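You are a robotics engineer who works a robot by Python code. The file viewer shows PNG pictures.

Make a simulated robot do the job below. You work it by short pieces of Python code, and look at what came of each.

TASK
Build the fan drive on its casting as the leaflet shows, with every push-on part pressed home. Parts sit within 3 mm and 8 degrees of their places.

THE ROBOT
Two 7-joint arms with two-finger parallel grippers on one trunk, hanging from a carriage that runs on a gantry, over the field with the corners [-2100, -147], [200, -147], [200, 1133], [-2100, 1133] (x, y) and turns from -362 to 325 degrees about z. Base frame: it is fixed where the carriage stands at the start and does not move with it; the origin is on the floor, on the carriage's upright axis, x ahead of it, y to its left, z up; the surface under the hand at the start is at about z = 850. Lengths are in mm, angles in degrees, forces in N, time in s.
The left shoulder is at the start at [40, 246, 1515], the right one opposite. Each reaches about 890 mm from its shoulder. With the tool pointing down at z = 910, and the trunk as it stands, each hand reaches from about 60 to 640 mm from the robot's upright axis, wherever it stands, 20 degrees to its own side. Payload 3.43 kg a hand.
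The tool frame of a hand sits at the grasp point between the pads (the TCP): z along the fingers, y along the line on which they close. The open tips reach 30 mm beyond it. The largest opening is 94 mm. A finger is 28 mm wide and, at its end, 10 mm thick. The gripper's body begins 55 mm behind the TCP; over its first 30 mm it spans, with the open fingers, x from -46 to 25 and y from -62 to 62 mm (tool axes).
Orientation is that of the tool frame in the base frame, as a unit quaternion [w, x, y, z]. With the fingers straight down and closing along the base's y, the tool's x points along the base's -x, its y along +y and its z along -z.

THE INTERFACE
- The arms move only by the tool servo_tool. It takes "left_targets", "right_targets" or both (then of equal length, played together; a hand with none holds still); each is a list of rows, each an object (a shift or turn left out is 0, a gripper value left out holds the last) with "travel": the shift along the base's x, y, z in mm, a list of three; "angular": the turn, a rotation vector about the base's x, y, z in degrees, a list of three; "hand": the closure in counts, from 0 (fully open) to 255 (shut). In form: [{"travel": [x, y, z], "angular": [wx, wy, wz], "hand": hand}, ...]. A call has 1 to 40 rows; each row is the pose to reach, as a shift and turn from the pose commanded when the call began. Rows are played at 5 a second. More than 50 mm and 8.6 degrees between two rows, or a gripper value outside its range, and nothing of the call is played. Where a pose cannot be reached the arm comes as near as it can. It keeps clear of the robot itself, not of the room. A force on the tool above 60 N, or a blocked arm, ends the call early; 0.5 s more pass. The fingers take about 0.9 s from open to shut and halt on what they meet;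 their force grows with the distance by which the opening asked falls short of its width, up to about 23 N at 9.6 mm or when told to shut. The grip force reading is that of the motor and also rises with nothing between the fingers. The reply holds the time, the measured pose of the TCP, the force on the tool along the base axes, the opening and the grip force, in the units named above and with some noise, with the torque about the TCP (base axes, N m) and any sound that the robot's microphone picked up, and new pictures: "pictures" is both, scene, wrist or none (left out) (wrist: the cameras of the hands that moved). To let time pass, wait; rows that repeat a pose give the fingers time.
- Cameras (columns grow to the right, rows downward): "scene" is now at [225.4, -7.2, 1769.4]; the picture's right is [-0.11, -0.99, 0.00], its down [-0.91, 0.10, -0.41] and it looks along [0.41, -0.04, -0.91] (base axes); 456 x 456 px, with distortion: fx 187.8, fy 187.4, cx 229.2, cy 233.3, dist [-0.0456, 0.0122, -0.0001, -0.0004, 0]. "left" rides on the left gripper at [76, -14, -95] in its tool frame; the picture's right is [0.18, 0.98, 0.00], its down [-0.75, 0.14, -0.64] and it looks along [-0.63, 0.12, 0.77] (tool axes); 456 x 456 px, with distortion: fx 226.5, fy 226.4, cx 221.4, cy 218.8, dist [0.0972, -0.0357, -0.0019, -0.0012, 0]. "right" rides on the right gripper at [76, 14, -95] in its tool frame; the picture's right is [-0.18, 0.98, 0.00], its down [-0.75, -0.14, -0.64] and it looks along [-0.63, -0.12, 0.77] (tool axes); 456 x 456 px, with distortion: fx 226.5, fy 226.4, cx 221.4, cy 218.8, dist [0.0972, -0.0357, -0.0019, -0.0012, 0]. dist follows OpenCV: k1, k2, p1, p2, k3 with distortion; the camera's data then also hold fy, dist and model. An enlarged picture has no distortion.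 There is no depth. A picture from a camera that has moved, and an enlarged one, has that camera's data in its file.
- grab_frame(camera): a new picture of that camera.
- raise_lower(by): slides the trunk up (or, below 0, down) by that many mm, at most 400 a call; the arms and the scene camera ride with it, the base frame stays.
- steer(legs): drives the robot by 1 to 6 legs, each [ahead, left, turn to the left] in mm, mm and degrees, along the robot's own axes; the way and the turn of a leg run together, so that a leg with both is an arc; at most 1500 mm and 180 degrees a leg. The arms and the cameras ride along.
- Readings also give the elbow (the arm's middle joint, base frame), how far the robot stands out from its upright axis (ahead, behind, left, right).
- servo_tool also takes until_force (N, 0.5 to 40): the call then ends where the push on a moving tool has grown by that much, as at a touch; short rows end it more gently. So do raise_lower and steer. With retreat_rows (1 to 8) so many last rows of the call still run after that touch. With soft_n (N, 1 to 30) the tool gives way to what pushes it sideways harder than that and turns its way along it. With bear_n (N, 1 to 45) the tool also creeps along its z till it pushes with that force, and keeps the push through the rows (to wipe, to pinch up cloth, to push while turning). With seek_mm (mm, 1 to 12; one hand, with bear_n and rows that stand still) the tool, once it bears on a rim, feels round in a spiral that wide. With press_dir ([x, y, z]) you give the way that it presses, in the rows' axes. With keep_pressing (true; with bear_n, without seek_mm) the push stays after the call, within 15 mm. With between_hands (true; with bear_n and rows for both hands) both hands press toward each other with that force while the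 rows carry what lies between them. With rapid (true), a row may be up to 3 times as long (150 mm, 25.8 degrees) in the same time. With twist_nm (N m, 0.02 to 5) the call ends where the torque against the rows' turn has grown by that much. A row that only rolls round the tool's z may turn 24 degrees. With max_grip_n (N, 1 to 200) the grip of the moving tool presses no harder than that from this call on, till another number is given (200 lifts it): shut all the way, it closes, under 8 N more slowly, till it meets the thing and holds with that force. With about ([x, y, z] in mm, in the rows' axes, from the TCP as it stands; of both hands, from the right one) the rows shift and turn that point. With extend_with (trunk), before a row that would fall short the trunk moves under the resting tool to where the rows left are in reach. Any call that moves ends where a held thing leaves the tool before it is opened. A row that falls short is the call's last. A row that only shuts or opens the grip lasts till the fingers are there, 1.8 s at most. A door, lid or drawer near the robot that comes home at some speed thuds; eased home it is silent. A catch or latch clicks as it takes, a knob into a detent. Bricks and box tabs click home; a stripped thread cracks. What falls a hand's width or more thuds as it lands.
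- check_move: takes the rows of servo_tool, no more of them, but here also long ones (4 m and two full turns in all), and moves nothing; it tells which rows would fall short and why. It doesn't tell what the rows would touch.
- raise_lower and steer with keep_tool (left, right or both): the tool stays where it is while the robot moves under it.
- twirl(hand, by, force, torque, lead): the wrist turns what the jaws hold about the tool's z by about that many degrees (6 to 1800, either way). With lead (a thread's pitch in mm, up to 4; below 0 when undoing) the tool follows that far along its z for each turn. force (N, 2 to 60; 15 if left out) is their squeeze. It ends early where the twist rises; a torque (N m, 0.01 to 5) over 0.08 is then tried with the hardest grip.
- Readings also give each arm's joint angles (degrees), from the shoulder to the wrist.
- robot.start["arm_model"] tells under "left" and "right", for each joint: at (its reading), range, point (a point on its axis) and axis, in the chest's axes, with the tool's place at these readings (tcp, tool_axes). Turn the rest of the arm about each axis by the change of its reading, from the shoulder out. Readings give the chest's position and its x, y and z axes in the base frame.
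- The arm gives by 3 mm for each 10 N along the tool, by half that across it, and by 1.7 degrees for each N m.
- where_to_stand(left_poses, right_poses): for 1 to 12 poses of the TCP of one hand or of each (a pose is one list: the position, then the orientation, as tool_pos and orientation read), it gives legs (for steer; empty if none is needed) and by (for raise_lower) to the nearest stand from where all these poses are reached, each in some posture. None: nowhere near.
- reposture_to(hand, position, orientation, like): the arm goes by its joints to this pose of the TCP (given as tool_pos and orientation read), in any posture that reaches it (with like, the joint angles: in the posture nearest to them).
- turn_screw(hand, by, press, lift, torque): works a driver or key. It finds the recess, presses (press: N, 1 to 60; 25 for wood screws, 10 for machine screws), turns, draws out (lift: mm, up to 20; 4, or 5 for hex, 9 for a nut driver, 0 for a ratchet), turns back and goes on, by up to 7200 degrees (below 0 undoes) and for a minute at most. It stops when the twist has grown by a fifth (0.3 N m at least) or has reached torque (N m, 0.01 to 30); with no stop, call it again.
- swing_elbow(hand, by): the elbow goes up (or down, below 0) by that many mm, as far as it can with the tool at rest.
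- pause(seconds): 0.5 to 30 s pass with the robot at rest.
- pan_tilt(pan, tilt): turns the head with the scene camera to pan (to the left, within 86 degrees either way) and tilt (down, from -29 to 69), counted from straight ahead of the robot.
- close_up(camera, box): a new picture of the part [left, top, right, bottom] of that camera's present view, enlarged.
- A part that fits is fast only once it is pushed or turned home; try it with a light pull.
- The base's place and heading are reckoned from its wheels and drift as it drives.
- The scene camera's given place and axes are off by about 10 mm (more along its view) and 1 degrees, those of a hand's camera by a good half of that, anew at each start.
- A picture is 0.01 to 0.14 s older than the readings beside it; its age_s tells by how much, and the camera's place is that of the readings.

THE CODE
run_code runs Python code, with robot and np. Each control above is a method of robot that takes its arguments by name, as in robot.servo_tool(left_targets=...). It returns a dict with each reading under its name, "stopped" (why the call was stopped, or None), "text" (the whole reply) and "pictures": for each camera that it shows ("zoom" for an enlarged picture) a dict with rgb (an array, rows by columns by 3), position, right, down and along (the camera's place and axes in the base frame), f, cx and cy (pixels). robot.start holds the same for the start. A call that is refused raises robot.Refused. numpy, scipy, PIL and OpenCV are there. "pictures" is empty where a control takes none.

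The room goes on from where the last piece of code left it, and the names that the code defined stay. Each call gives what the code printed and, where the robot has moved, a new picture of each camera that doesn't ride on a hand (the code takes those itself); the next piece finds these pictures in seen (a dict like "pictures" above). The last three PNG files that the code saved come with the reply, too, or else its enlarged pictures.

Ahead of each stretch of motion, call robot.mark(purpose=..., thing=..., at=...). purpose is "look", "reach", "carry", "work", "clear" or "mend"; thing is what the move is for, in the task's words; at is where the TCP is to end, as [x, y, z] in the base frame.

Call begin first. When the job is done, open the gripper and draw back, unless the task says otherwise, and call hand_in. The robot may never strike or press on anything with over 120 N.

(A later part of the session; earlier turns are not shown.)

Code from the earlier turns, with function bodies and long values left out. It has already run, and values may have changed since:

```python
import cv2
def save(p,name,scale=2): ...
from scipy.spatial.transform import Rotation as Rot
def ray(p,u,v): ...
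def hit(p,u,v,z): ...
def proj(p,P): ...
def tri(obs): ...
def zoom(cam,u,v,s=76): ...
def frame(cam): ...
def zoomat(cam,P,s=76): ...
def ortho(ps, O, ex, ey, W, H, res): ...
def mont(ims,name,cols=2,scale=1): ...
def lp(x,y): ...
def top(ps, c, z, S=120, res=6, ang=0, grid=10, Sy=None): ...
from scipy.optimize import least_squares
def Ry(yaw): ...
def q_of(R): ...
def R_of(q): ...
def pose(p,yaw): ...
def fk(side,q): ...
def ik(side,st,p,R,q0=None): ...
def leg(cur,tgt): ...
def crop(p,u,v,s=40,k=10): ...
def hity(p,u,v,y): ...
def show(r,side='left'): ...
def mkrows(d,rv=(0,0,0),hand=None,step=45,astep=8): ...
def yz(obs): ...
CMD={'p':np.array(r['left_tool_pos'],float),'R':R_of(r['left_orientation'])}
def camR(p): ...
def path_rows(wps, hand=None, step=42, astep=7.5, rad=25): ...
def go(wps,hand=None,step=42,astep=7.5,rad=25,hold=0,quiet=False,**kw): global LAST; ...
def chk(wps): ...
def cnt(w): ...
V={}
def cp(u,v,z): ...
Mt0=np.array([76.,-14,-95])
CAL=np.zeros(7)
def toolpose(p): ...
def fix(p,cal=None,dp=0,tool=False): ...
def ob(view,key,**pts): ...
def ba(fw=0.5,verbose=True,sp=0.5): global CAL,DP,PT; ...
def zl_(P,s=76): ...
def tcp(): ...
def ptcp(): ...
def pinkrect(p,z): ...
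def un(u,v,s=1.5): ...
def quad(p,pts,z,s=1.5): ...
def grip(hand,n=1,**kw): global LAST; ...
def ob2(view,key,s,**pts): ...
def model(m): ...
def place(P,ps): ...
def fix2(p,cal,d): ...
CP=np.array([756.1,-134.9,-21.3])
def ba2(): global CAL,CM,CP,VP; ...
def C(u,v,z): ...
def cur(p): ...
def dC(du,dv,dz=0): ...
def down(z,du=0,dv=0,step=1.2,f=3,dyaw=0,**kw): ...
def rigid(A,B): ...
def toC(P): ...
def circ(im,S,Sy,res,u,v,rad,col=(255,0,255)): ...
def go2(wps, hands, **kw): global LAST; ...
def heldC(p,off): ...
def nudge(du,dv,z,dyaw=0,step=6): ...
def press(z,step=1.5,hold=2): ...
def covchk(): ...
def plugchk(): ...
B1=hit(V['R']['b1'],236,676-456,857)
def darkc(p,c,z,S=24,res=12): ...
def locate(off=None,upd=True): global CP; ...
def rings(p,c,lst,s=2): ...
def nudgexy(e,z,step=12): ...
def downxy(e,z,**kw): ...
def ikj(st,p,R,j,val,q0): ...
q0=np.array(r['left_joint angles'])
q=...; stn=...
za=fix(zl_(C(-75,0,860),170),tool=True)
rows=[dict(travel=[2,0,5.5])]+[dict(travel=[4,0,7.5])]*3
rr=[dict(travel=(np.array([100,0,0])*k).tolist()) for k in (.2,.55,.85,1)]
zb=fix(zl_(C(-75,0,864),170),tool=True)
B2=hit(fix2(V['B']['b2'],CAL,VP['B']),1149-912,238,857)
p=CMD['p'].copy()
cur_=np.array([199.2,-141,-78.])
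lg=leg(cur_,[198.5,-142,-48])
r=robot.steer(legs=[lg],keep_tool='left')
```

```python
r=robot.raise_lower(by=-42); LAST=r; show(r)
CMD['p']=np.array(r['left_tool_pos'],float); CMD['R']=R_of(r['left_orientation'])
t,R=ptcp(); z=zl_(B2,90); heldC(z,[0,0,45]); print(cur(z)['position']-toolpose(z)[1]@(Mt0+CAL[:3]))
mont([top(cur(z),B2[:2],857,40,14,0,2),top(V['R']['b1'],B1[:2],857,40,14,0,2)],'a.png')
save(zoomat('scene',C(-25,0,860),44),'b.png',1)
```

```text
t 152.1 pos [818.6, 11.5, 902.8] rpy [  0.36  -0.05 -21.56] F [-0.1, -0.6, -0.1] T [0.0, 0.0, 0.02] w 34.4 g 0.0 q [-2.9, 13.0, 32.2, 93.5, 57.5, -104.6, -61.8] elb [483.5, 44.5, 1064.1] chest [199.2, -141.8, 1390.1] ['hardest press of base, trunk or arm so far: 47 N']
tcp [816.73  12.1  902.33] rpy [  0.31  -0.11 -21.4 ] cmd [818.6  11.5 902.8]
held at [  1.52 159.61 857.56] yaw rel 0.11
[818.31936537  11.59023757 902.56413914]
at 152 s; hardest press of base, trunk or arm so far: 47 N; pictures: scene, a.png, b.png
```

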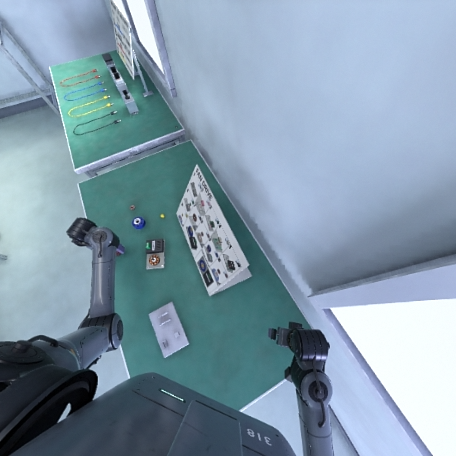

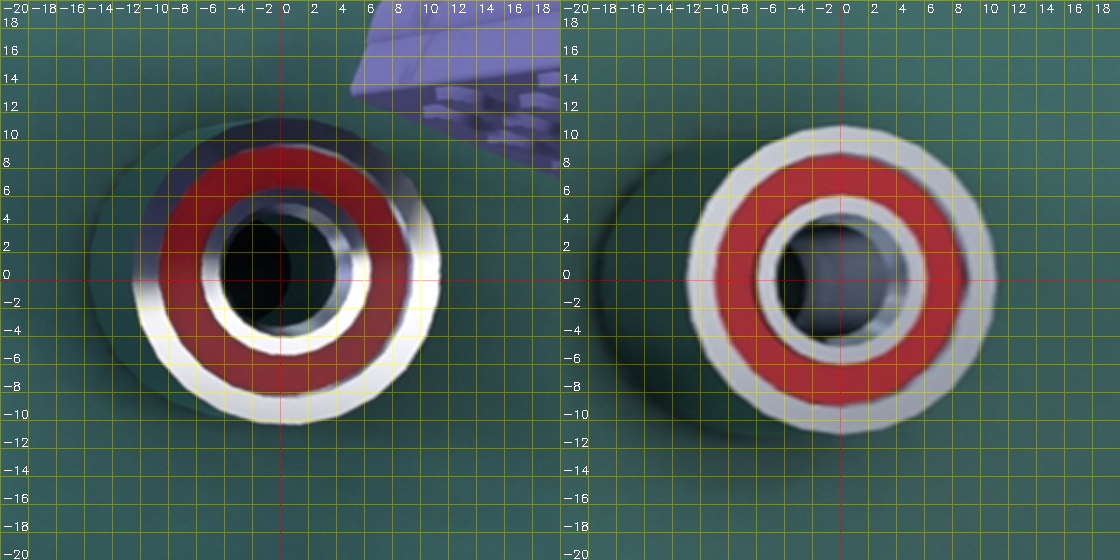

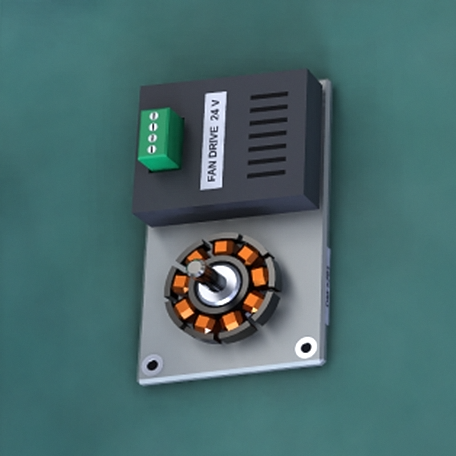

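```python
def redc(p,z,c=(0,0),S=34,res=14):
    im=top(p,c,z,S,res,0,0).astype(int); m=((im[...,0]-im[...,1]>25)&(im[...,0]-im[...,2]>10)).astype(np.uint8)
    n,lab,stt,ce=cv2.connectedComponentsWithStats(m); m=(lab==1+np.argmax(stt[1:,4])).astype(np.uint8)
    cs,_=cv2.findContours(m,cv2.RETR_LIST,cv2.CHAIN_APPROX_NONE); P=np.vstack([k[:,0] for k in cs]).astype(float)
    P=np.c_[c[0]+(P[:,0]+.5)/res-S/2,c[1]-(P[:,1]+.5)/res+S/2]
    def f(x):
        d=np.linalg.norm(P-x[:2],axis=1); return np.where(d>7.5,d-x[2],d-x[3])
    s=least_squares(f,np.r_[(P.max(0)+P.min(0))/2,9,6],loss='cauchy',f_scale=0.15); return s.x
b=redc(cur(z),857,B2[:2]); print(b)
r=go([([b[0],b[1],894],-21.3),([b[0],b[1],882.2],-21.3)],step=9,rad=3,hold=1)
r=grip(255)
t,R=ptcp(); z0=zl_(t+[0,0,-26],100); zg=0.5*r['left_tool_pos'][2]+0.25*t[2]+0.25*882.2; print(zg,redc(fix(z0,tool=True),zg-857))
if 19<r['left_width']<23:
    SH=np.array([705,-114.5,897.5])
    robot.mark(purpose='carry',thing='first bearing',at=[705,-114,905])
    r=go([(CMD['p']+[0,0,62],None),([SH[0],SH[1],948],None),([SH[0],SH[1],935],None)],step=35,rad=15,hold=1)
    t,R=ptcp(); z1=zl_(t+[0,0,-26],100); bc=redc(fix(z1,tool=True),zg-857); print(bc)
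    CP=CP+[5.5,-1.5,0]; off=[bc[0],bc[1],zg-850]; e=locate(off)
    mont([top(fix(zz,tool=True),[0,0],zg-857,40,14,0,2,Sy=34) for zz in (z0,z1)],'a.png')
    save(zl_(t+[0,0,-45],150),'b.png',2)
```

```text
[816.83858801  22.23196813   8.89447703   6.00424578]
t 153.4 pos [815.6, 21.8, 882.3] rpy [ -0.23  -0.04 -21.56] F [0.7, -0.1, -0.8] T [-0.03, 0.02, 0.0] w 34.4 g 0.1 q [-0.7, 10.0, 36.9, 90.4, 56.4, -100.4, -66.0] elb [484.3, 27.7, 1062.9] chest [199.0, -141.8, 1390.1] ["left joints allow a turn about the tool's z of: [200.0, -30.0]", 'hardest press of base, trunk or arm so far: 47 N']
   cmd [816.84  22.23 882.2 ] stopped None
t 154.4 pos [815.6, 21.8, 882.3] rpy [ -0.23  -0.04 -20.87] F [0.2, -0.3, -0.9] T [-0.03, 0.0, -0.05] w 20.9 g 23.2 q [-0.7, 10.0, 36.8, 90.3, 56.6, -100.4, -65.6] elb [484.3, 27.7, 1062.9] chest [199.0, -141.8, 1390.1] ["left joints allow a turn about the tool's z of: [200.0, -30.0]", 'hardest press of base, trunk or arm so far: 47 N']
tcp [816.89  22.76 881.09] rpy [ -0.19  -0.03 -21.04] cmd [816.84  22.23 882.2 ]
881.9736829998214 [-0.97814868 -0.10584317  8.91506313  6.20695261]
t 155.5 pos [808.0, 12.2, 938.7] rpy [ -0.23  -0.04 -20.87] F [0.5, -0.4, -0.4] T [0.02, 0.02, 0.02] w 20.9 g 22.6 q [-7.2, 16.6, 30.2, 100.7, 56.3, -112.0, -55.9] elb [486.5, 76.8, 1069.7] chest [199.1, -141.7, 1390.1] ["left hand out of reach, approached as far as the arm can: row 3 (row 3: the arm would meet the robot's body; short by 17.0 mm and 0.0 degrees)", "left joints allow a turn about the tool's z of: [180.0, 0.0]", 'hardest press of base, trunk or arm so far: 47 N']
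   cmd [808.   12.2 938.7] stopped None
tcp [808.    12.04 938.77] rpy [ -0.16  -0.08 -21.  ] cmd [808.   12.2 938.7]
[-1.001282   -0.10739424  8.91276332  6.20730294]
hole not found [None, None]
at 155 s; hardest press of base, trunk or arm so far: 47 N; pictures: scene, a.png, b.png
```

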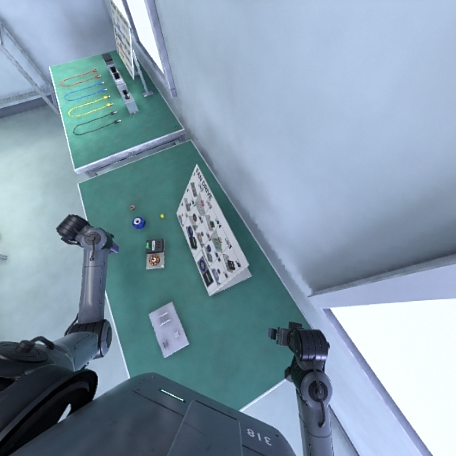

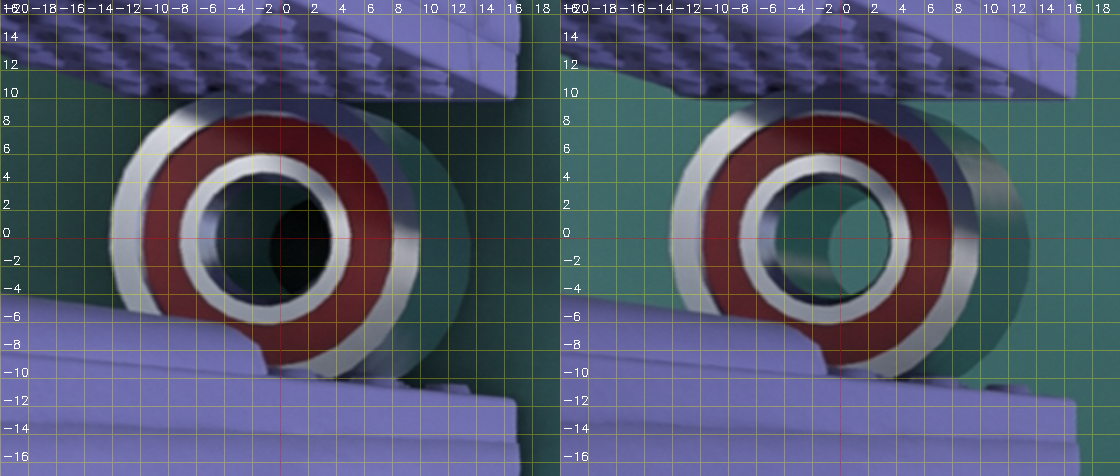

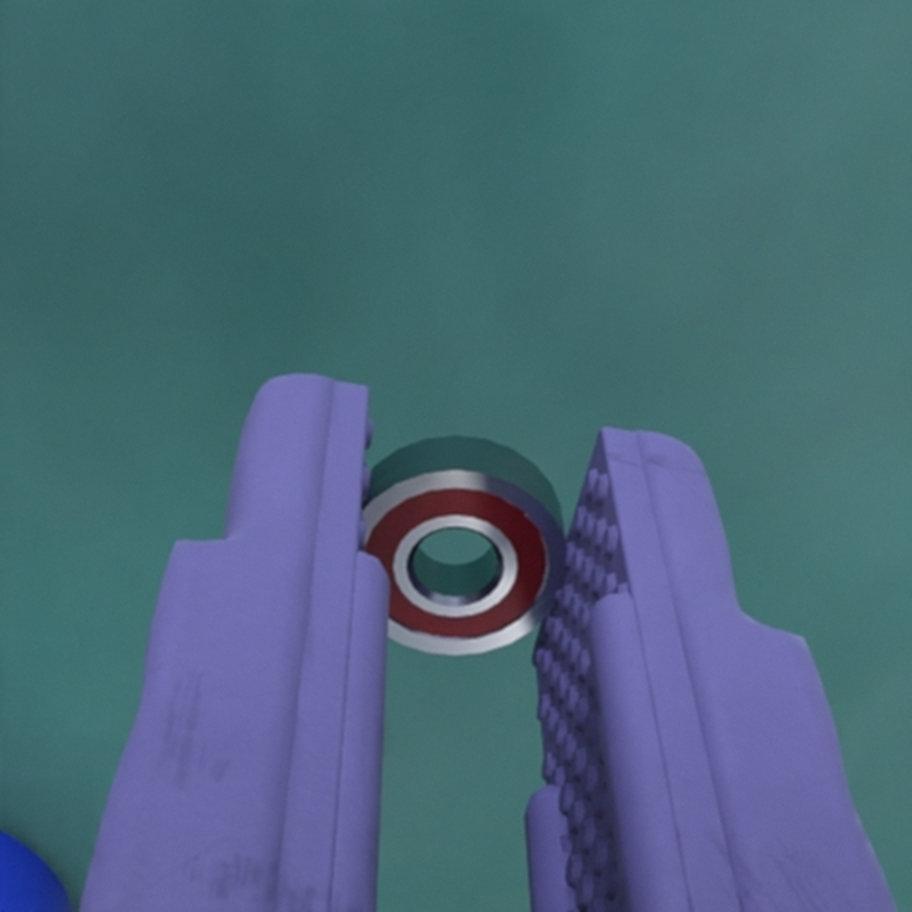

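```python
for yw in (-21,-50,-70,-90,15):
    print(yw,end=' '); chk([([SH[0]+5,SH[1]+30,942],yw),([SH[0],SH[1],940],yw),([SH[0],SH[1],900],yw),([SH[0],SH[1],950],yw)])
```

```text
-21 left hand would fall short: row 1, 2, 3, 4, 5, 6, 7 (row 1: the arm would meet the robot's body; short by 19.0 mm and 0.0 degrees; another posture of the arm reaches the last pose; with extend_with the robot looks for a place from which the rows are in reach)
-50 left hand would fall short: row 8 (row 8: the arm would meet the robot's body; short by 7.0 mm and 0.0 degrees; another posture of the arm reaches the last pose; with extend_with the robot looks for a place from which the rows are in reach)
-70 every row is in reach
-90 every row is in reach
15 left hand would fall short: row 1, 2, 3, 4, 5, 6, 7, 8 (row 1: the arm would meet the robot's body; short by 15.0 mm and 4.0 degrees; another posture of the arm reaches the last pose; with extend_with the robot looks for a place from which the rows are in reach)
at 155 s; hardest press of base, trunk or arm so far: 47 N; pictures: scene
```

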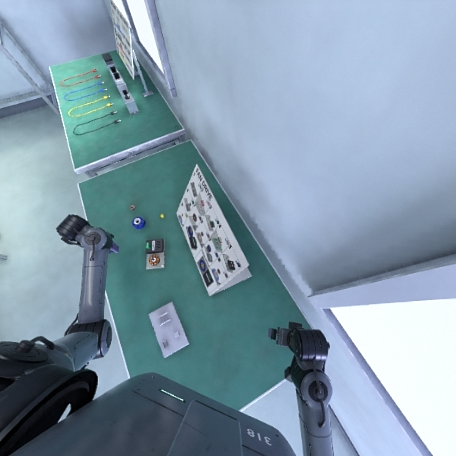

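```python
q=np.array([-15,0,20,105,50,-95,-40.])
for v in (55,30,0):
    q,e_,el=ikj((199,-142,-48.9,1455),[705,-114,900],Ry(-21),4,v,q); print(q.round(),el.round())
r=robot.raise_lower(by=65,keep_tool='left'); LAST=r; show(r)
CMD['p']=np.array(r['left_tool_pos'],float); CMD['R']=R_of(r['left_orientation'])
W=[([SH[0]+3,SH[1]+4,947],-21.3),([SH[0],SH[1],935],None)]
txt=robot.check_move(left_targets=path_rows(W+[([SH[0],SH[1],895],None),([SH[0],SH[1],960],None)])[0])['text']; print(txt)
if txt.startswith('every'):
    r=go(W,step=35,rad=10,hold=1); t,R=ptcp(); e=locate(off)
    save(zl_(t+[0,0,-45],150),'b.png',2)
```

```text
[ -9.  -2.  16. 100.  55. -91. -43.] [ 394.    8. 1116.]
[-12.  -4.  21. 103.  30. -91. -24.] [ 374.   11. 1117.]
[-12.  -7.  29. 104.  -0. -90.  -2.] [ 364.    6. 1118.]
t 157.1 pos [808.2, 12.3, 939.5] rpy [ -0.25   0.07 -20.87] F [0.1, -0.1, 0.1] T [-0.02, 0.03, -0.01] w 20.9 g 22.8 q [-0.8, 8.6, 35.8, 90.5, 57.8, -99.1, -65.7] elb [477.8, 23.0, 1122.8] chest [199.1, -141.2, 1456.4] ['hardest press of base, trunk or arm so far: 47 N']
every row is in reach
t 159.0 pos [704.8, -114.1, 935.9] rpy [ -0.09  -0.13 -21.43] F [0.7, 0.0, 0.3] T [0.0, 0.01, 0.0] w 20.9 g 23.4 q [-11.5, 7.8, 7.5, 104.9, 65.1, -100.0, -43.4] elb [423.8, 51.9, 1122.5] chest [199.1, -141.3, 1456.4] ["left joints allow a turn about the tool's z of: [210.0, -220.0]", 'hardest press of base, trunk or arm so far: 47 N']
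   cmd [ 705.  -114.5  935. ] stopped None
tcp [ 705.15 -113.48  935.21] rpy [ -0.08  -0.02 -21.43] cmd [ 705.  -114.5  935. ]
casting [ 763.15 -139.18  -21.85] dz 0.11 shaft [ 704.62 -115.7 ]
  err xy [-1.22 -0.99] held z 903.47 tcp z 935.44
at 159 s; hardest press of base, trunk or arm so far: 47 N; pictures: scene, b.png
```

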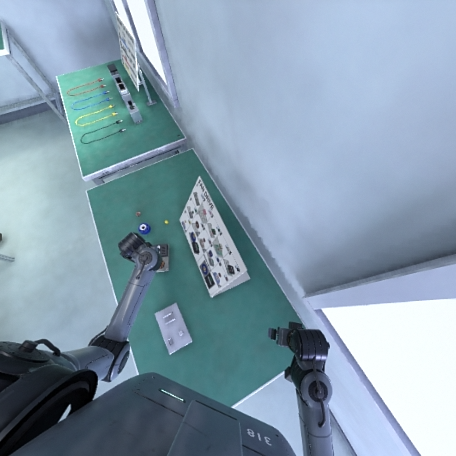

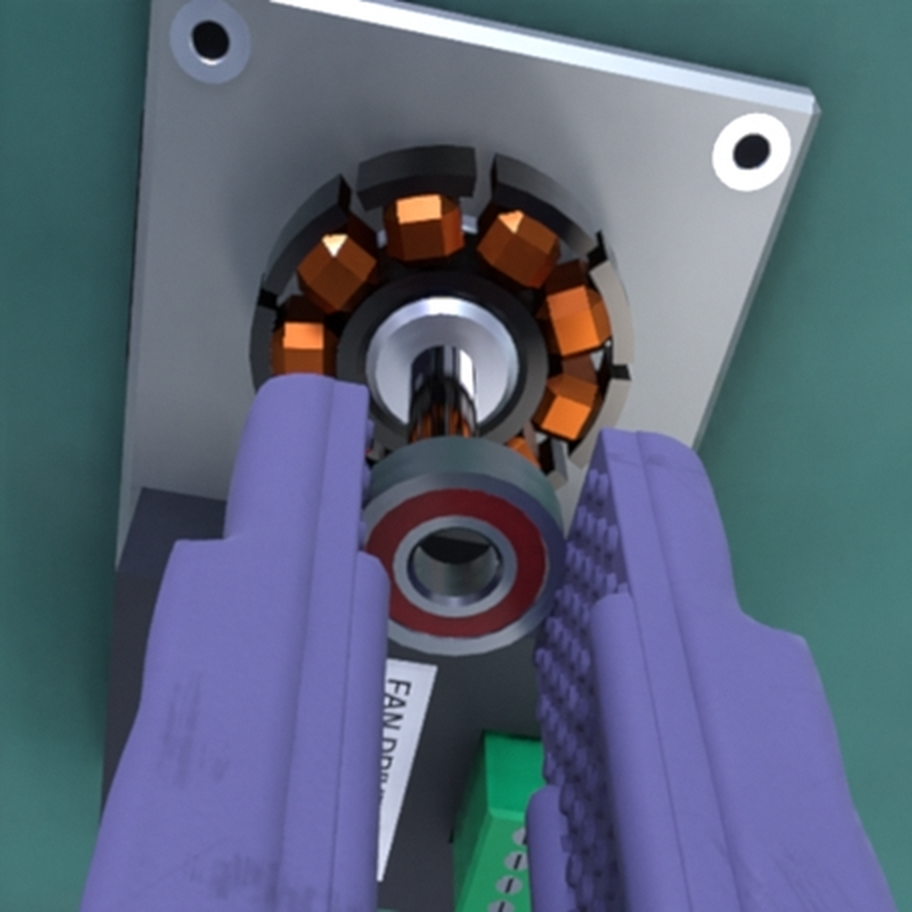

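```python
r=nudgexy(e,931,step=4); e=locate(off)
if e is not None and np.linalg.norm(e)<1.5:
    r=downxy(e*0.8,903.5,f=6,step=2.2); e=locate(off)
t,R=tcp(); z1=zl_(t+[0,0,-26],150); print(redc(fix(z1,tool=True),zg-857)); save(z1,'a.png',2)
```

```text
t 160.0 pos [705.0, -115.3, 931.2] rpy [ -0.09  -0.13 -21.43] F [0.1, 0.3, -0.3] T [-0.01, -0.01, -0.01] w 20.9 g 22.9 q [-11.1, 6.7, 7.9, 104.1, 65.1, -98.9, -44.0] elb [422.2, 48.0, 1119.4] chest [199.1, -141.3, 1456.4] ["left joints allow a turn about the tool's z of: [220.0, -220.0]", 'hardest press of base, trunk or arm so far: 47 N']
   cmd [ 703.78 -115.49  931.  ] stopped None
casting [ 763.82 -138.46  -21.86] dz -0.31 shaft [ 705.3  -114.98]
  err xy [0.33 1.14] held z 898.49 tcp z 930.46
t 161.3 pos [706.2, -114.3, 928.5] rpy [ -0.09  -0.13 -21.43] F [-0.3, -0.1, -0.1] T [0.02, -0.03, -0.01] w 20.9 g 23.6 q [-10.8, 5.9, 8.7, 103.5, 64.8, -98.2, -44.8] elb [419.8, 39.8, 1117.7] chest [199.1, -141.3, 1456.3] ["left joints allow a turn about the tool's z of: [220.0, -220.0]", 'hardest press of base, trunk or arm so far: 47 N', "stopped in row 4 (left hand): the force on the tool changed by as much as was asked; the commanded pose now lies on the row's line, as far along as the tool got"]
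   cmd [ 706.2 -114.3  928.5] stopped stopped in row 4 (left hand): the force on the tool changed by as much as was asked; the commanded pose now lies on the row's line, as far along as the tool got
casting [ 763.53 -138.31  -21.87] dz 0.61 shaft [ 705.01 -114.82]
  err xy [-0.75  0.2 ] held z 895.5 tcp z 927.47
[-1.18748297 -0.05877104  8.61185792  6.19073039]
at 161 s; hardest press of base, trunk or arm so far: 47 N; pictures: scene, a.png
```

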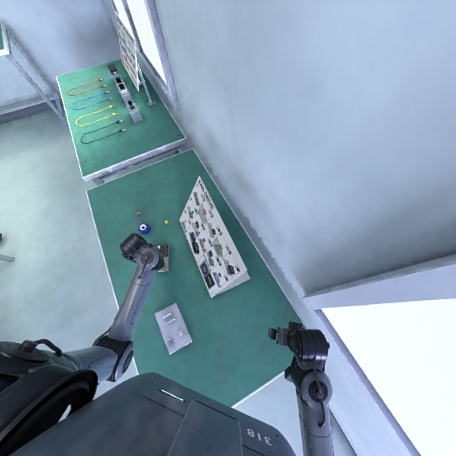

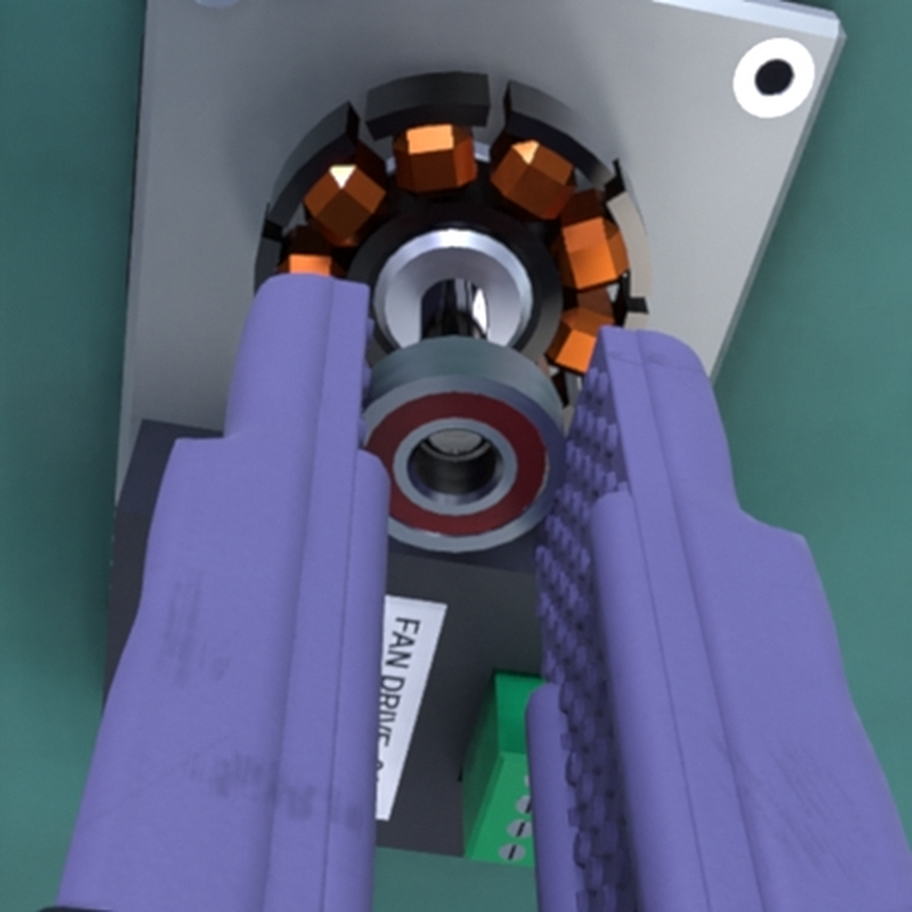

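```python
r=downxy(e,903.5,f=8,step=2.0); e=locate(off)
t,R=tcp(); z1=zl_(t+[0,0,-26],150); print(redc(fix(z1,tool=True),zg-857)); save(z1,'a.png',2)
```

```text
t 164.6 pos [704.8, -114.9, 904.6] rpy [ -0.23  -0.04 -21.43] F [-0.8, -1.5, 4.0] T [-0.06, 0.04, -0.01] w 20.9 g 22.9 q [-8.6, -0.1, 14.0, 99.6, 63.1, -92.4, -49.6] elb [405.0, 9.9, 1115.8] chest [199.0, -141.4, 1456.5] ["left joints allow a turn about the tool's z of: [230.0, -240.0]", 'hardest press of base, trunk or arm so far: 47 N']
   cmd [ 703.29 -114.37  903.5 ] stopped None
casting [ 762.98 -138.39  -21.6 ] dz 0.39 shaft [ 704.35 -115.17]
  err xy [-0.42  0.16] held z 872.54 tcp z 904.51
[-1.28043426 -0.06672549  8.63885852  6.21012201]
at 165 s; hardest press of base, trunk or arm so far: 47 N; pictures: scene, a.png
```

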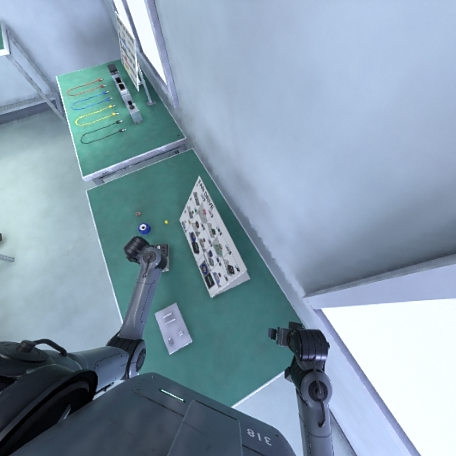

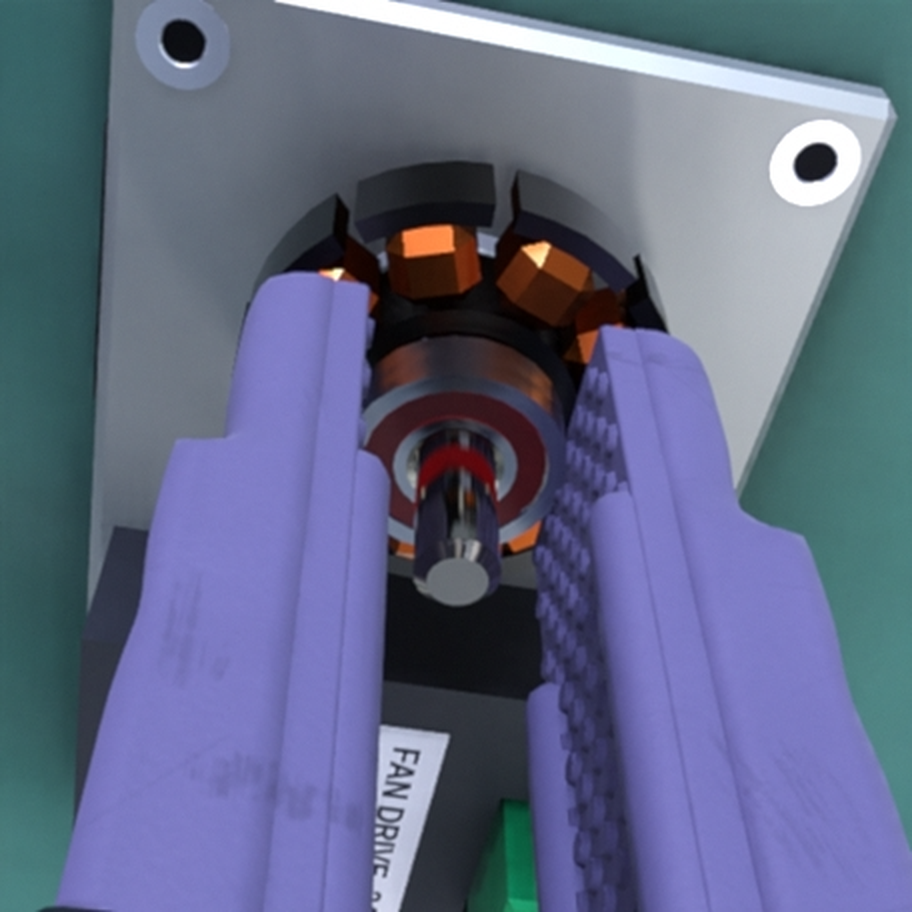

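```python
robot.mark(purpose='work',thing='first bearing',at=[705,-115,904])
r=press(899.5); e=locate(off)
t,R=tcp(); z1=zl_(t+[0,0,-26],150); print(redc(fix(z1,tool=True),zg-857))
```

```text
t 165.8 pos [705.3, -115.3, 901.2] rpy [ -0.3   -0.29 -21.45] F [-2.2, -0.9, 11.0] T [-0.01, 0.04, -0.04] w 20.9 g 22.8 q [-8.3, -0.8, 14.7, 99.3, 62.8, -91.8, -50.1] elb [402.8, 7.2, 1114.6] chest [199.4, -141.3, 1456.4] ["left joints allow a turn about the tool's z of: [230.0, -240.0]", 'hardest press of base, trunk or arm so far: 47 N']
   cmd [ 703.29 -114.37  899.5 ] stopped None
tcp [ 703.77 -115.98  902.11] rpy [ -0.32  -0.14 -21.48] cmd [ 703.29 -114.37  899.5 ]
casting [ 762.83 -138.52  -21.53] dz -0.97 shaft [ 704.17 -115.37]
  err xy [-0.8   0.23] held z 870.65 tcp z 902.62
[-1.79243513  0.16264984  8.9666205   5.95205185]
at 166 s; hardest press of base, trunk or arm so far: 47 N; pictures: scene, 624_zoom.png, 626_zoom.png, 630_zoom.png
```

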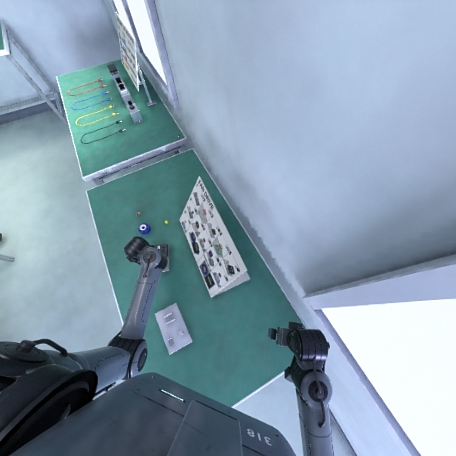

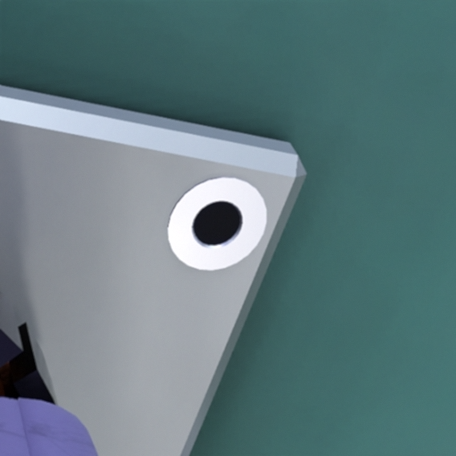

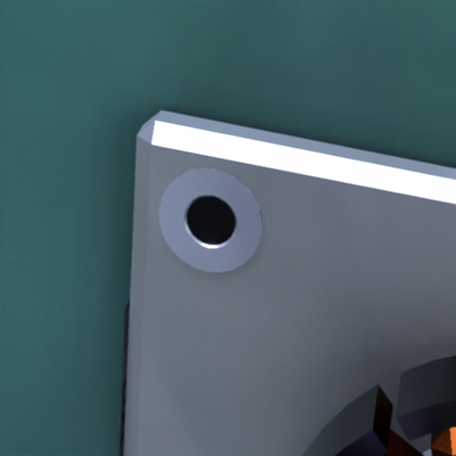

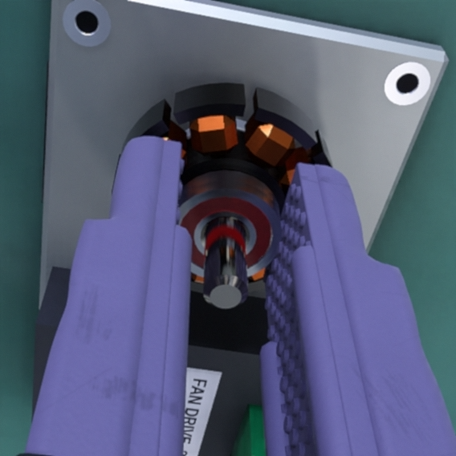

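```python
r=go([(np.r_[CMD['p'][:2],904],None)],hand=cnt(28),hold=2)
r=go([(np.r_[CMD['p'][:2]+[0.5,0],915],None)],step=12)
r=grip(cnt(13))
r=go([(np.r_[CMD['p'][:2],901.5],None)],step=2.2,hold=2); ptcp(); e=locate([0,0,30])
t,R=tcp(); z1=zl_(t+[0,0,-30],150); save(z1,'a.png',2)
```

```text
t 166.7 pos [704.0, -114.7, 903.5] rpy [  0.27  -0.18 -21.56] F [0.2, 0.6, 0.2] T [0.01, -0.02, -0.02] w 27.6 g 0.0 q [-8.8, 0.0, 13.6, 99.7, 63.2, -92.0, -49.3] elb [399.1, 9.2, 1114.0] chest [199.1, -141.3, 1456.4] ["left joints allow a turn about the tool's z of: [230.0, -240.0]", 'hardest press of base, trunk or arm so far: 47 N']
   cmd [ 703.29 -114.37  904.  ] stopped None
t 167.4 pos [704.2, -114.3, 914.4] rpy [  0.29  -0.29 -21.56] F [-0.2, -0.6, 0.4] T [0.04, -0.04, 0.01] w 27.6 g 0.1 q [-9.9, 2.7, 11.1, 101.5, 64.0, -94.7, -47.1] elb [409.5, 28.0, 1117.2] chest [199.0, -141.4, 1456.4] ["left joints allow a turn about the tool's z of: [230.0, -230.0]", 'hardest press of base, trunk or arm so far: 47 N']
   cmd [ 703.79 -114.37  915.  ] stopped None
t 168.1 pos [704.1, -113.7, 915.3] rpy [  0.29  -0.29 -21.56] F [0.4, -0.3, 0.0] T [-0.01, -0.02, 0.01] w 12.6 g 0.0 q [-9.9, 2.6, 11.3, 101.4, 63.9, -94.7, -47.2] elb [409.5, 28.0, 1117.2] chest [199.1, -141.3, 1456.4] ["left joints allow a turn about the tool's z of: [230.0, -230.0]", 'hardest press of base, trunk or arm so far: 47 N']
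t 170.2 pos [703.9, -114.8, 909.6] rpy [  0.     0.   -21.45] F [-9.3, 0.6, 30.3] T [0.11, 0.28, 0.04] w 12.6 g 0.1 q [-9.2, 1.5, 12.4, 100.4, 63.4, -93.8, -48.1] elb [409.1, 19.8, 1116.7] chest [199.3, -141.0, 1456.5] ["left joints allow a turn about the tool's z of: [230.0, -240.0]", 'hardest press of base, trunk or arm so far: 47 N']
   cmd [ 703.79 -114.37  901.5 ] stopped None
tcp [ 704.35 -115.1   908.62] rpy [ -0.09   0.04 -21.39] cmd [ 703.79 -114.37  901.5 ]
casting [ 762.6  -138.35  -21.56] dz -0.86 shaft [ 703.96 -115.18]
  err xy [ 0.08 -0.51] held z 879.97 tcp z 909.97
at 170 s; hardest press of base, trunk or arm so far: 47 N; pictures: scene, a.png
```

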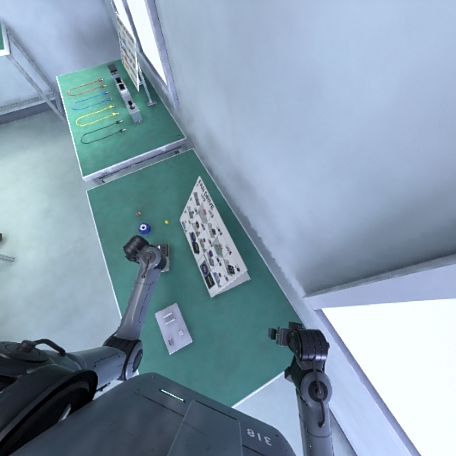

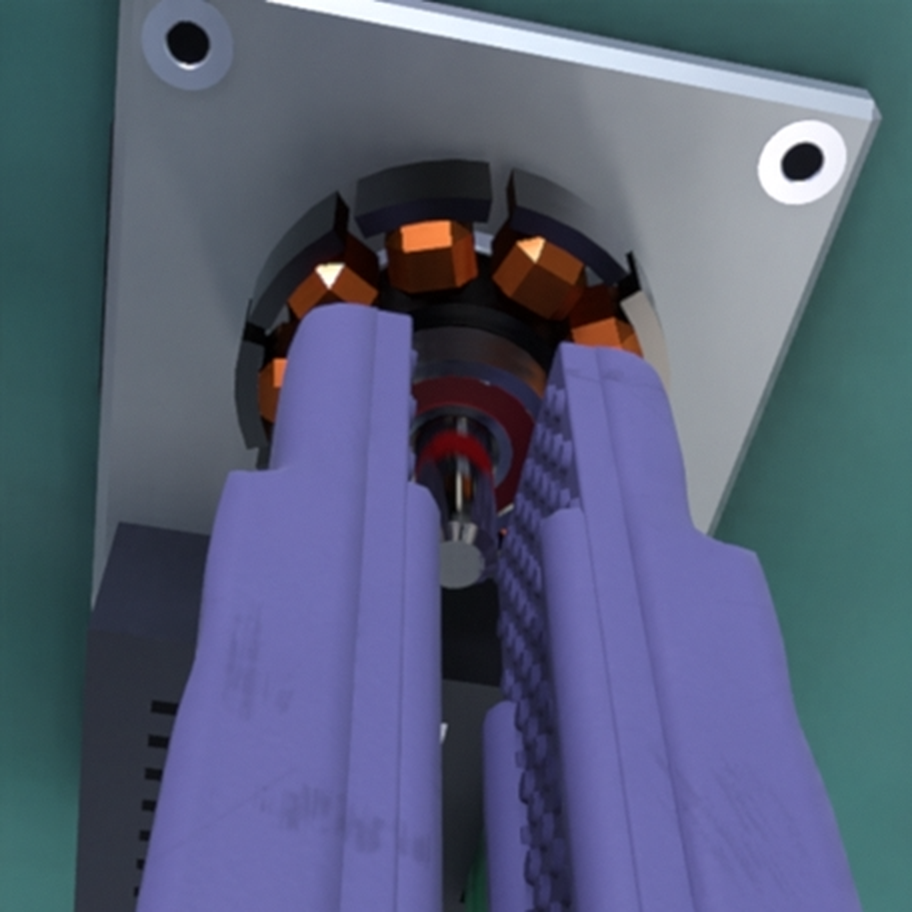

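```python
RO=np.array([915.6,-108.4,871])
robot.mark(purpose='reach',thing='rotor',at=[RO[0],RO[1],887])
p=CMD['p'].copy()
W=[([p[0],p[1],947],None),([RO[0]-10,RO[1],947],-15.7),([RO[0],RO[1],920],-15.7)]
chk(W+[([RO[0],RO[1],885],None)])
r=go2(W,(20,cnt(68)),rad=15)
t,R=ptcp(); z=zl_(RO,150); V['U']=dict(ro=cur(z)); print(cur(z)['position']-toolpose(z)[1]@(Mt0+CAL[:3]))
mont([top(cur(z),RO[:2],h,70,10,-15.7,2) for h in (870.7,878)],'a.png')
```

```text
every row is in reach
t 172.5 pos [916.9, -109.3, 919.8] rpy [  0.03  -0.23 -16.1 ] F [0.0, 0.0, 0.7] T [-0.02, -0.03, -0.01] w 67.8 g 0.0 q [25.4, 11.3, 33.1, 58.5, 48.3, -83.4, -49.9] elb [581.8, -79.3, 1171.6] chest [199.1, -141.3, 1456.7] ["left joints allow a turn about the tool's z of: [270.0, -320.0]", 'hardest press of base, trunk or arm so far: 47 N']
tcp [ 916.21 -108.83  918.85] rpy [  0.05  -0.17 -16.03] cmd [ 915.6 -108.4  920. ]
[ 916.146964   -108.77941901  919.32267039]
at 172 s; hardest press of base, trunk or arm so far: 47 N; pictures: scene, a.png
```

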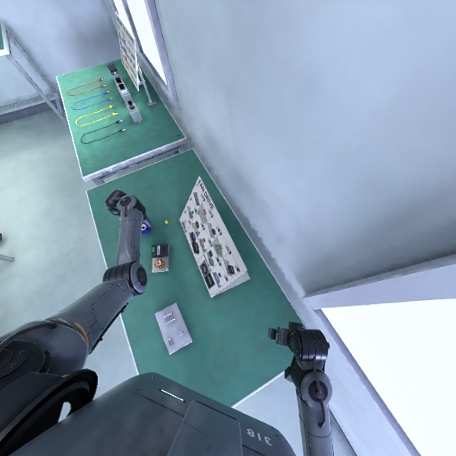

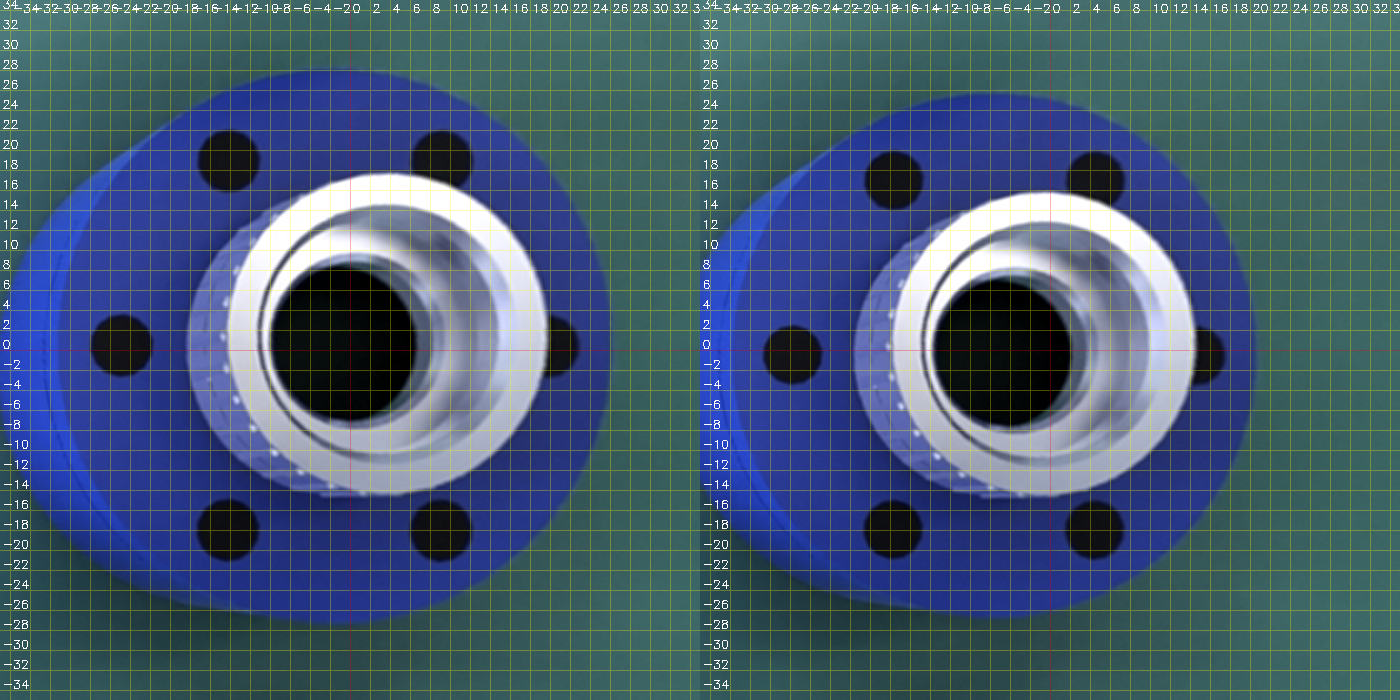

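```python
p=CMD['p']+Rot.from_euler('z',-15.7,degrees=True).apply([-2.2,0.65,0])
r=go([([p[0],p[1],908],-15.5),([p[0],p[1],886.5],-15.5)],step=14,rad=3,hold=1)
r=grip(255)
t,R=ptcp(); z0=zl_(t+[0,0,-22],190); zg=0.5*r['left_tool_pos'][2]+0.25*t[2]+0.25*886.5; print(zg)
if 52<r['left_width']<59:
    SH=C(-63.06,0,897.5)
    robot.mark(purpose='carry',thing='rotor',at=[SH[0],SH[1],897])
    r=go([(CMD['p']+[0,0,62],None),([SH[0],SH[1],950],CP[2]),([SH[0],SH[1],939],CP[2])],step=38,rad=12,hold=1)
    t,R=ptcp(); z1=zl_(t+[0,0,-22],190); e=locate([0,0,zg-850])
    mont([top(fix(zz,tool=True),[0,0],zg-h,76,9,0,2,Sy=60) for h in (870.7,850) for zz in (z0,z1)],'a.png')
```

```text
t 173.7 pos [914.8, -109.2, 885.6] rpy [  0.03  -0.23 -16.1 ] F [0.1, 0.3, -0.3] T [0.0, 0.0, -0.01] w 67.8 g 0.0 q [27.1, 9.9, 38.5, 52.8, 43.2, -76.2, -48.3] elb [583.8, -86.4, 1172.3] chest [199.2, -141.2, 1456.7] ["left joints allow a turn about the tool's z of: [320.0, -310.0]", 'hardest press of base, trunk or arm so far: 47 N']
   cmd [ 913.66 -107.18  886.5 ] stopped None
t 175.0 pos [914.9, -109.2, 885.8] rpy [  0.03  -0.23 -16.1 ] F [0.0, -0.5, 0.4] T [-0.01, -0.02, -0.01] w 55.5 g 23.0 q [27.1, 9.9, 38.5, 52.8, 43.2, -76.2, -48.3] elb [583.8, -86.4, 1172.3] chest [199.1, -141.3, 1456.7] ["left joints allow a turn about the tool's z of: [320.0, -310.0]", 'hardest press of base, trunk or arm so far: 47 N']
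tcp [ 913.95 -109.69  885.13] rpy [ -0.13  -0.12 -16.02] cmd [ 913.66 -107.18  886.5 ]
885.808413507773
t 177.3 pos [704.2, -114.2, 939.0] rpy [  0.29  -0.29 -21.56] F [-0.7, -1.0, -1.3] T [-0.01, 0.02, 0.0] w 55.5 g 23.0 q [-11.6, 9.4, 5.5, 105.0, 67.7, -100.7, -43.8] elb [431.2, 55.6, 1126.0] chest [199.2, -141.1, 1456.4] ["left joints allow a turn about the tool's z of: [200.0, -220.0]", 'hardest press of base, trunk or arm so far: 47 N']
   cmd [ 703.96 -115.18  939.  ] stopped None
tcp [ 704.5  -113.92  937.99] rpy [  0.19  -0.18 -21.63] cmd [ 703.96 -115.18  939.  ]
casting [ 763.72 -138.66  -21.81] dz 1.06 shaft [ 705.18 -115.23]
  err xy [ 0.91 -0.65] held z 901.62 tcp z 937.43
at 177 s; hardest press of base, trunk or arm so far: 47 N; pictures: scene, a.png
```

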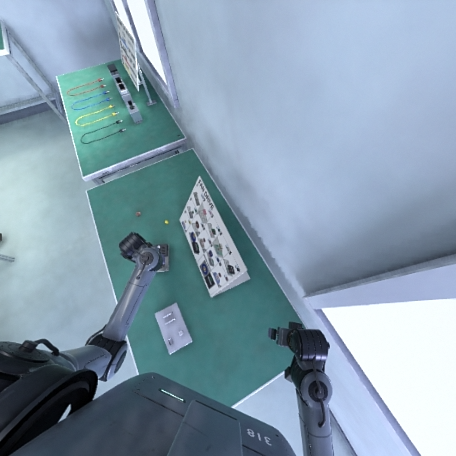

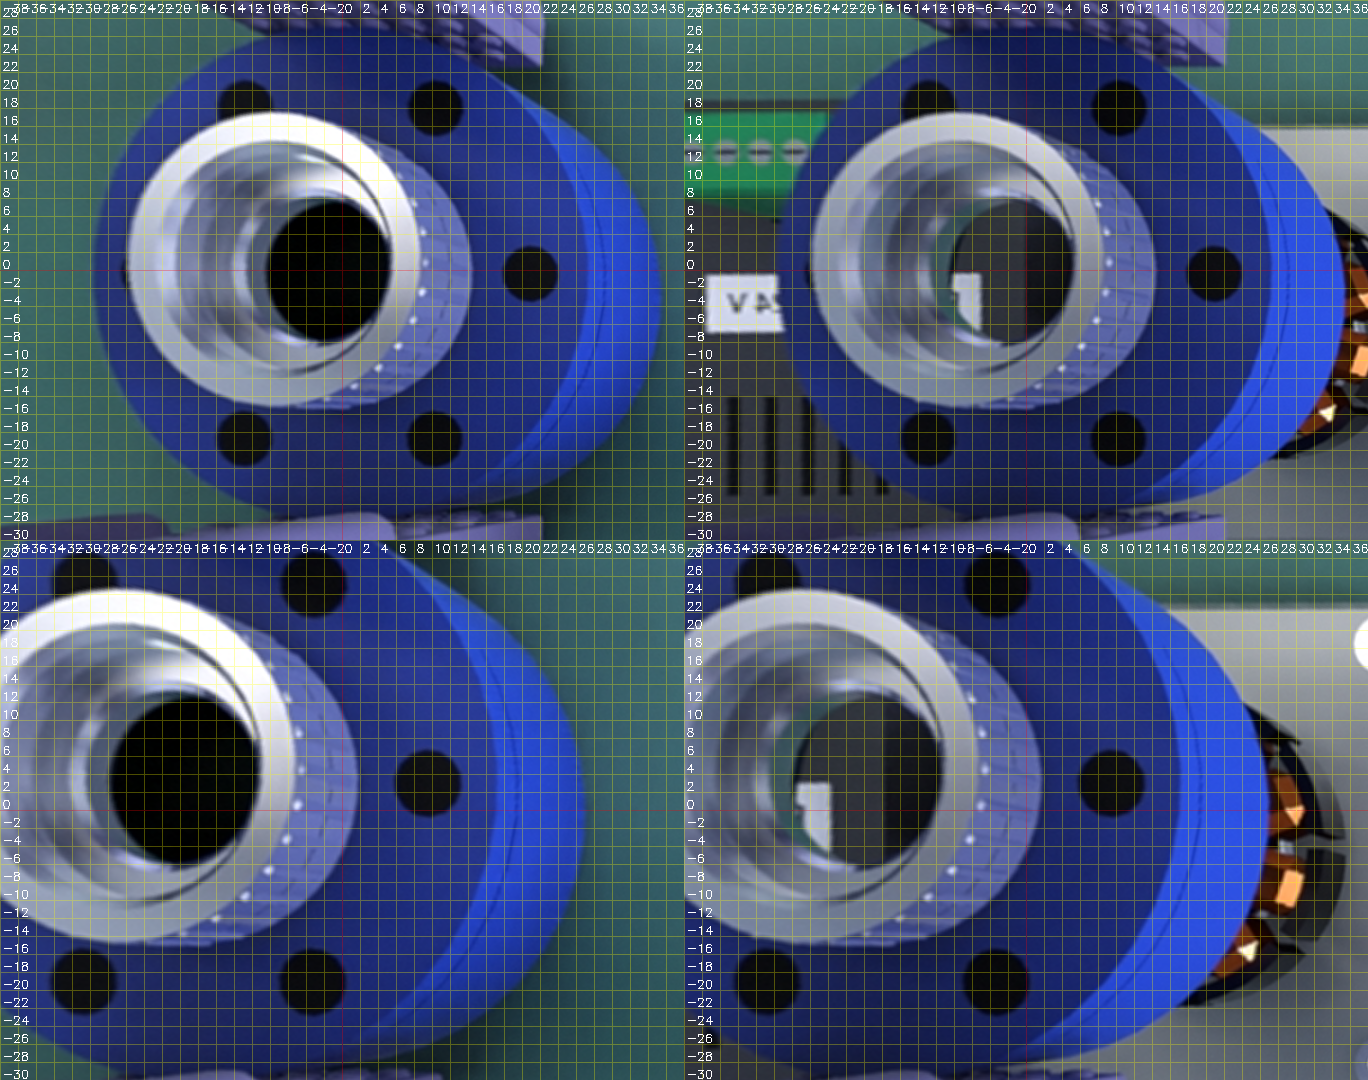

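```python
off=[-0.9,-0.2,zg-850]; e=locate(off)
r=nudgexy(e,912); e=locate(off)
if e is not None and np.linalg.norm(e)<2.2:
    r=downxy(e*0.9,893,f=5,step=1.6); e=locate(off)
t,R=tcp(); z1=zl_(t+[0,0,-22],190); save(z1,'a.png',2)
```

```text
casting [ 763.72 -138.67  -21.8 ] dz 1.03 shaft [ 705.18 -115.25]
  err xy [ 0.14 -0.15] held z 901.66 tcp z 937.47
t 178.7 pos [704.6, -115.8, 911.0] rpy [  0.13  -0.09 -21.9 ] F [-0.1, 0.7, -1.7] T [0.0, 0.02, 0.05] w 55.5 g 23.6 q [-9.0, 2.5, 11.1, 100.1, 66.4, -94.3, -50.0] elb [409.6, 19.3, 1117.5] chest [199.1, -141.3, 1456.4] ["left joints allow a turn about the tool's z of: [230.0, -230.0]", 'hardest press of base, trunk or arm so far: 47 N']
   cmd [ 704.1  -115.33  912.  ] stopped None
casting [ 763.13 -138.54  -21.98] dz 0.5 shaft [ 704.65 -114.95]
  err xy [-0.64  1.06] held z 875.08 tcp z 910.88
t 181.9 pos [705.3, -114.6, 895.9] rpy [  0.13  -0.09 -21.9 ] F [-0.5, 0.6, 0.1] T [0.01, 0.0, 0.01] w 55.5 g 23.0 q [-7.5, -1.6, 15.3, 97.9, 64.5, -90.2, -52.9] elb [399.3, 0.1, 1117.4] chest [199.2, -141.3, 1456.4] ["left joints allow a turn about the tool's z of: [240.0, -240.0]", 'hardest press of base, trunk or arm so far: 47 N', "stopped in row 14 (left hand): the force on the tool changed by as much as was asked; the commanded pose now lies on the row's line, as far along as the tool got"]
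   cmd [ 705.3 -114.6  895.9] stopped stopped in row 14 (left hand): the force on the tool changed by as much as was asked; the commanded pose now lies on the row's line, as far along as the tool got
casting [ 763.67 -138.26  -21.83] dz -0.28 shaft [ 705.13 -114.81]
  err xy [ 0.28 -0.05] held z 860.37 tcp z 896.18
at 182 s; hardest press of base, trunk or arm so far: 47 N; pictures: scene, a.png
```

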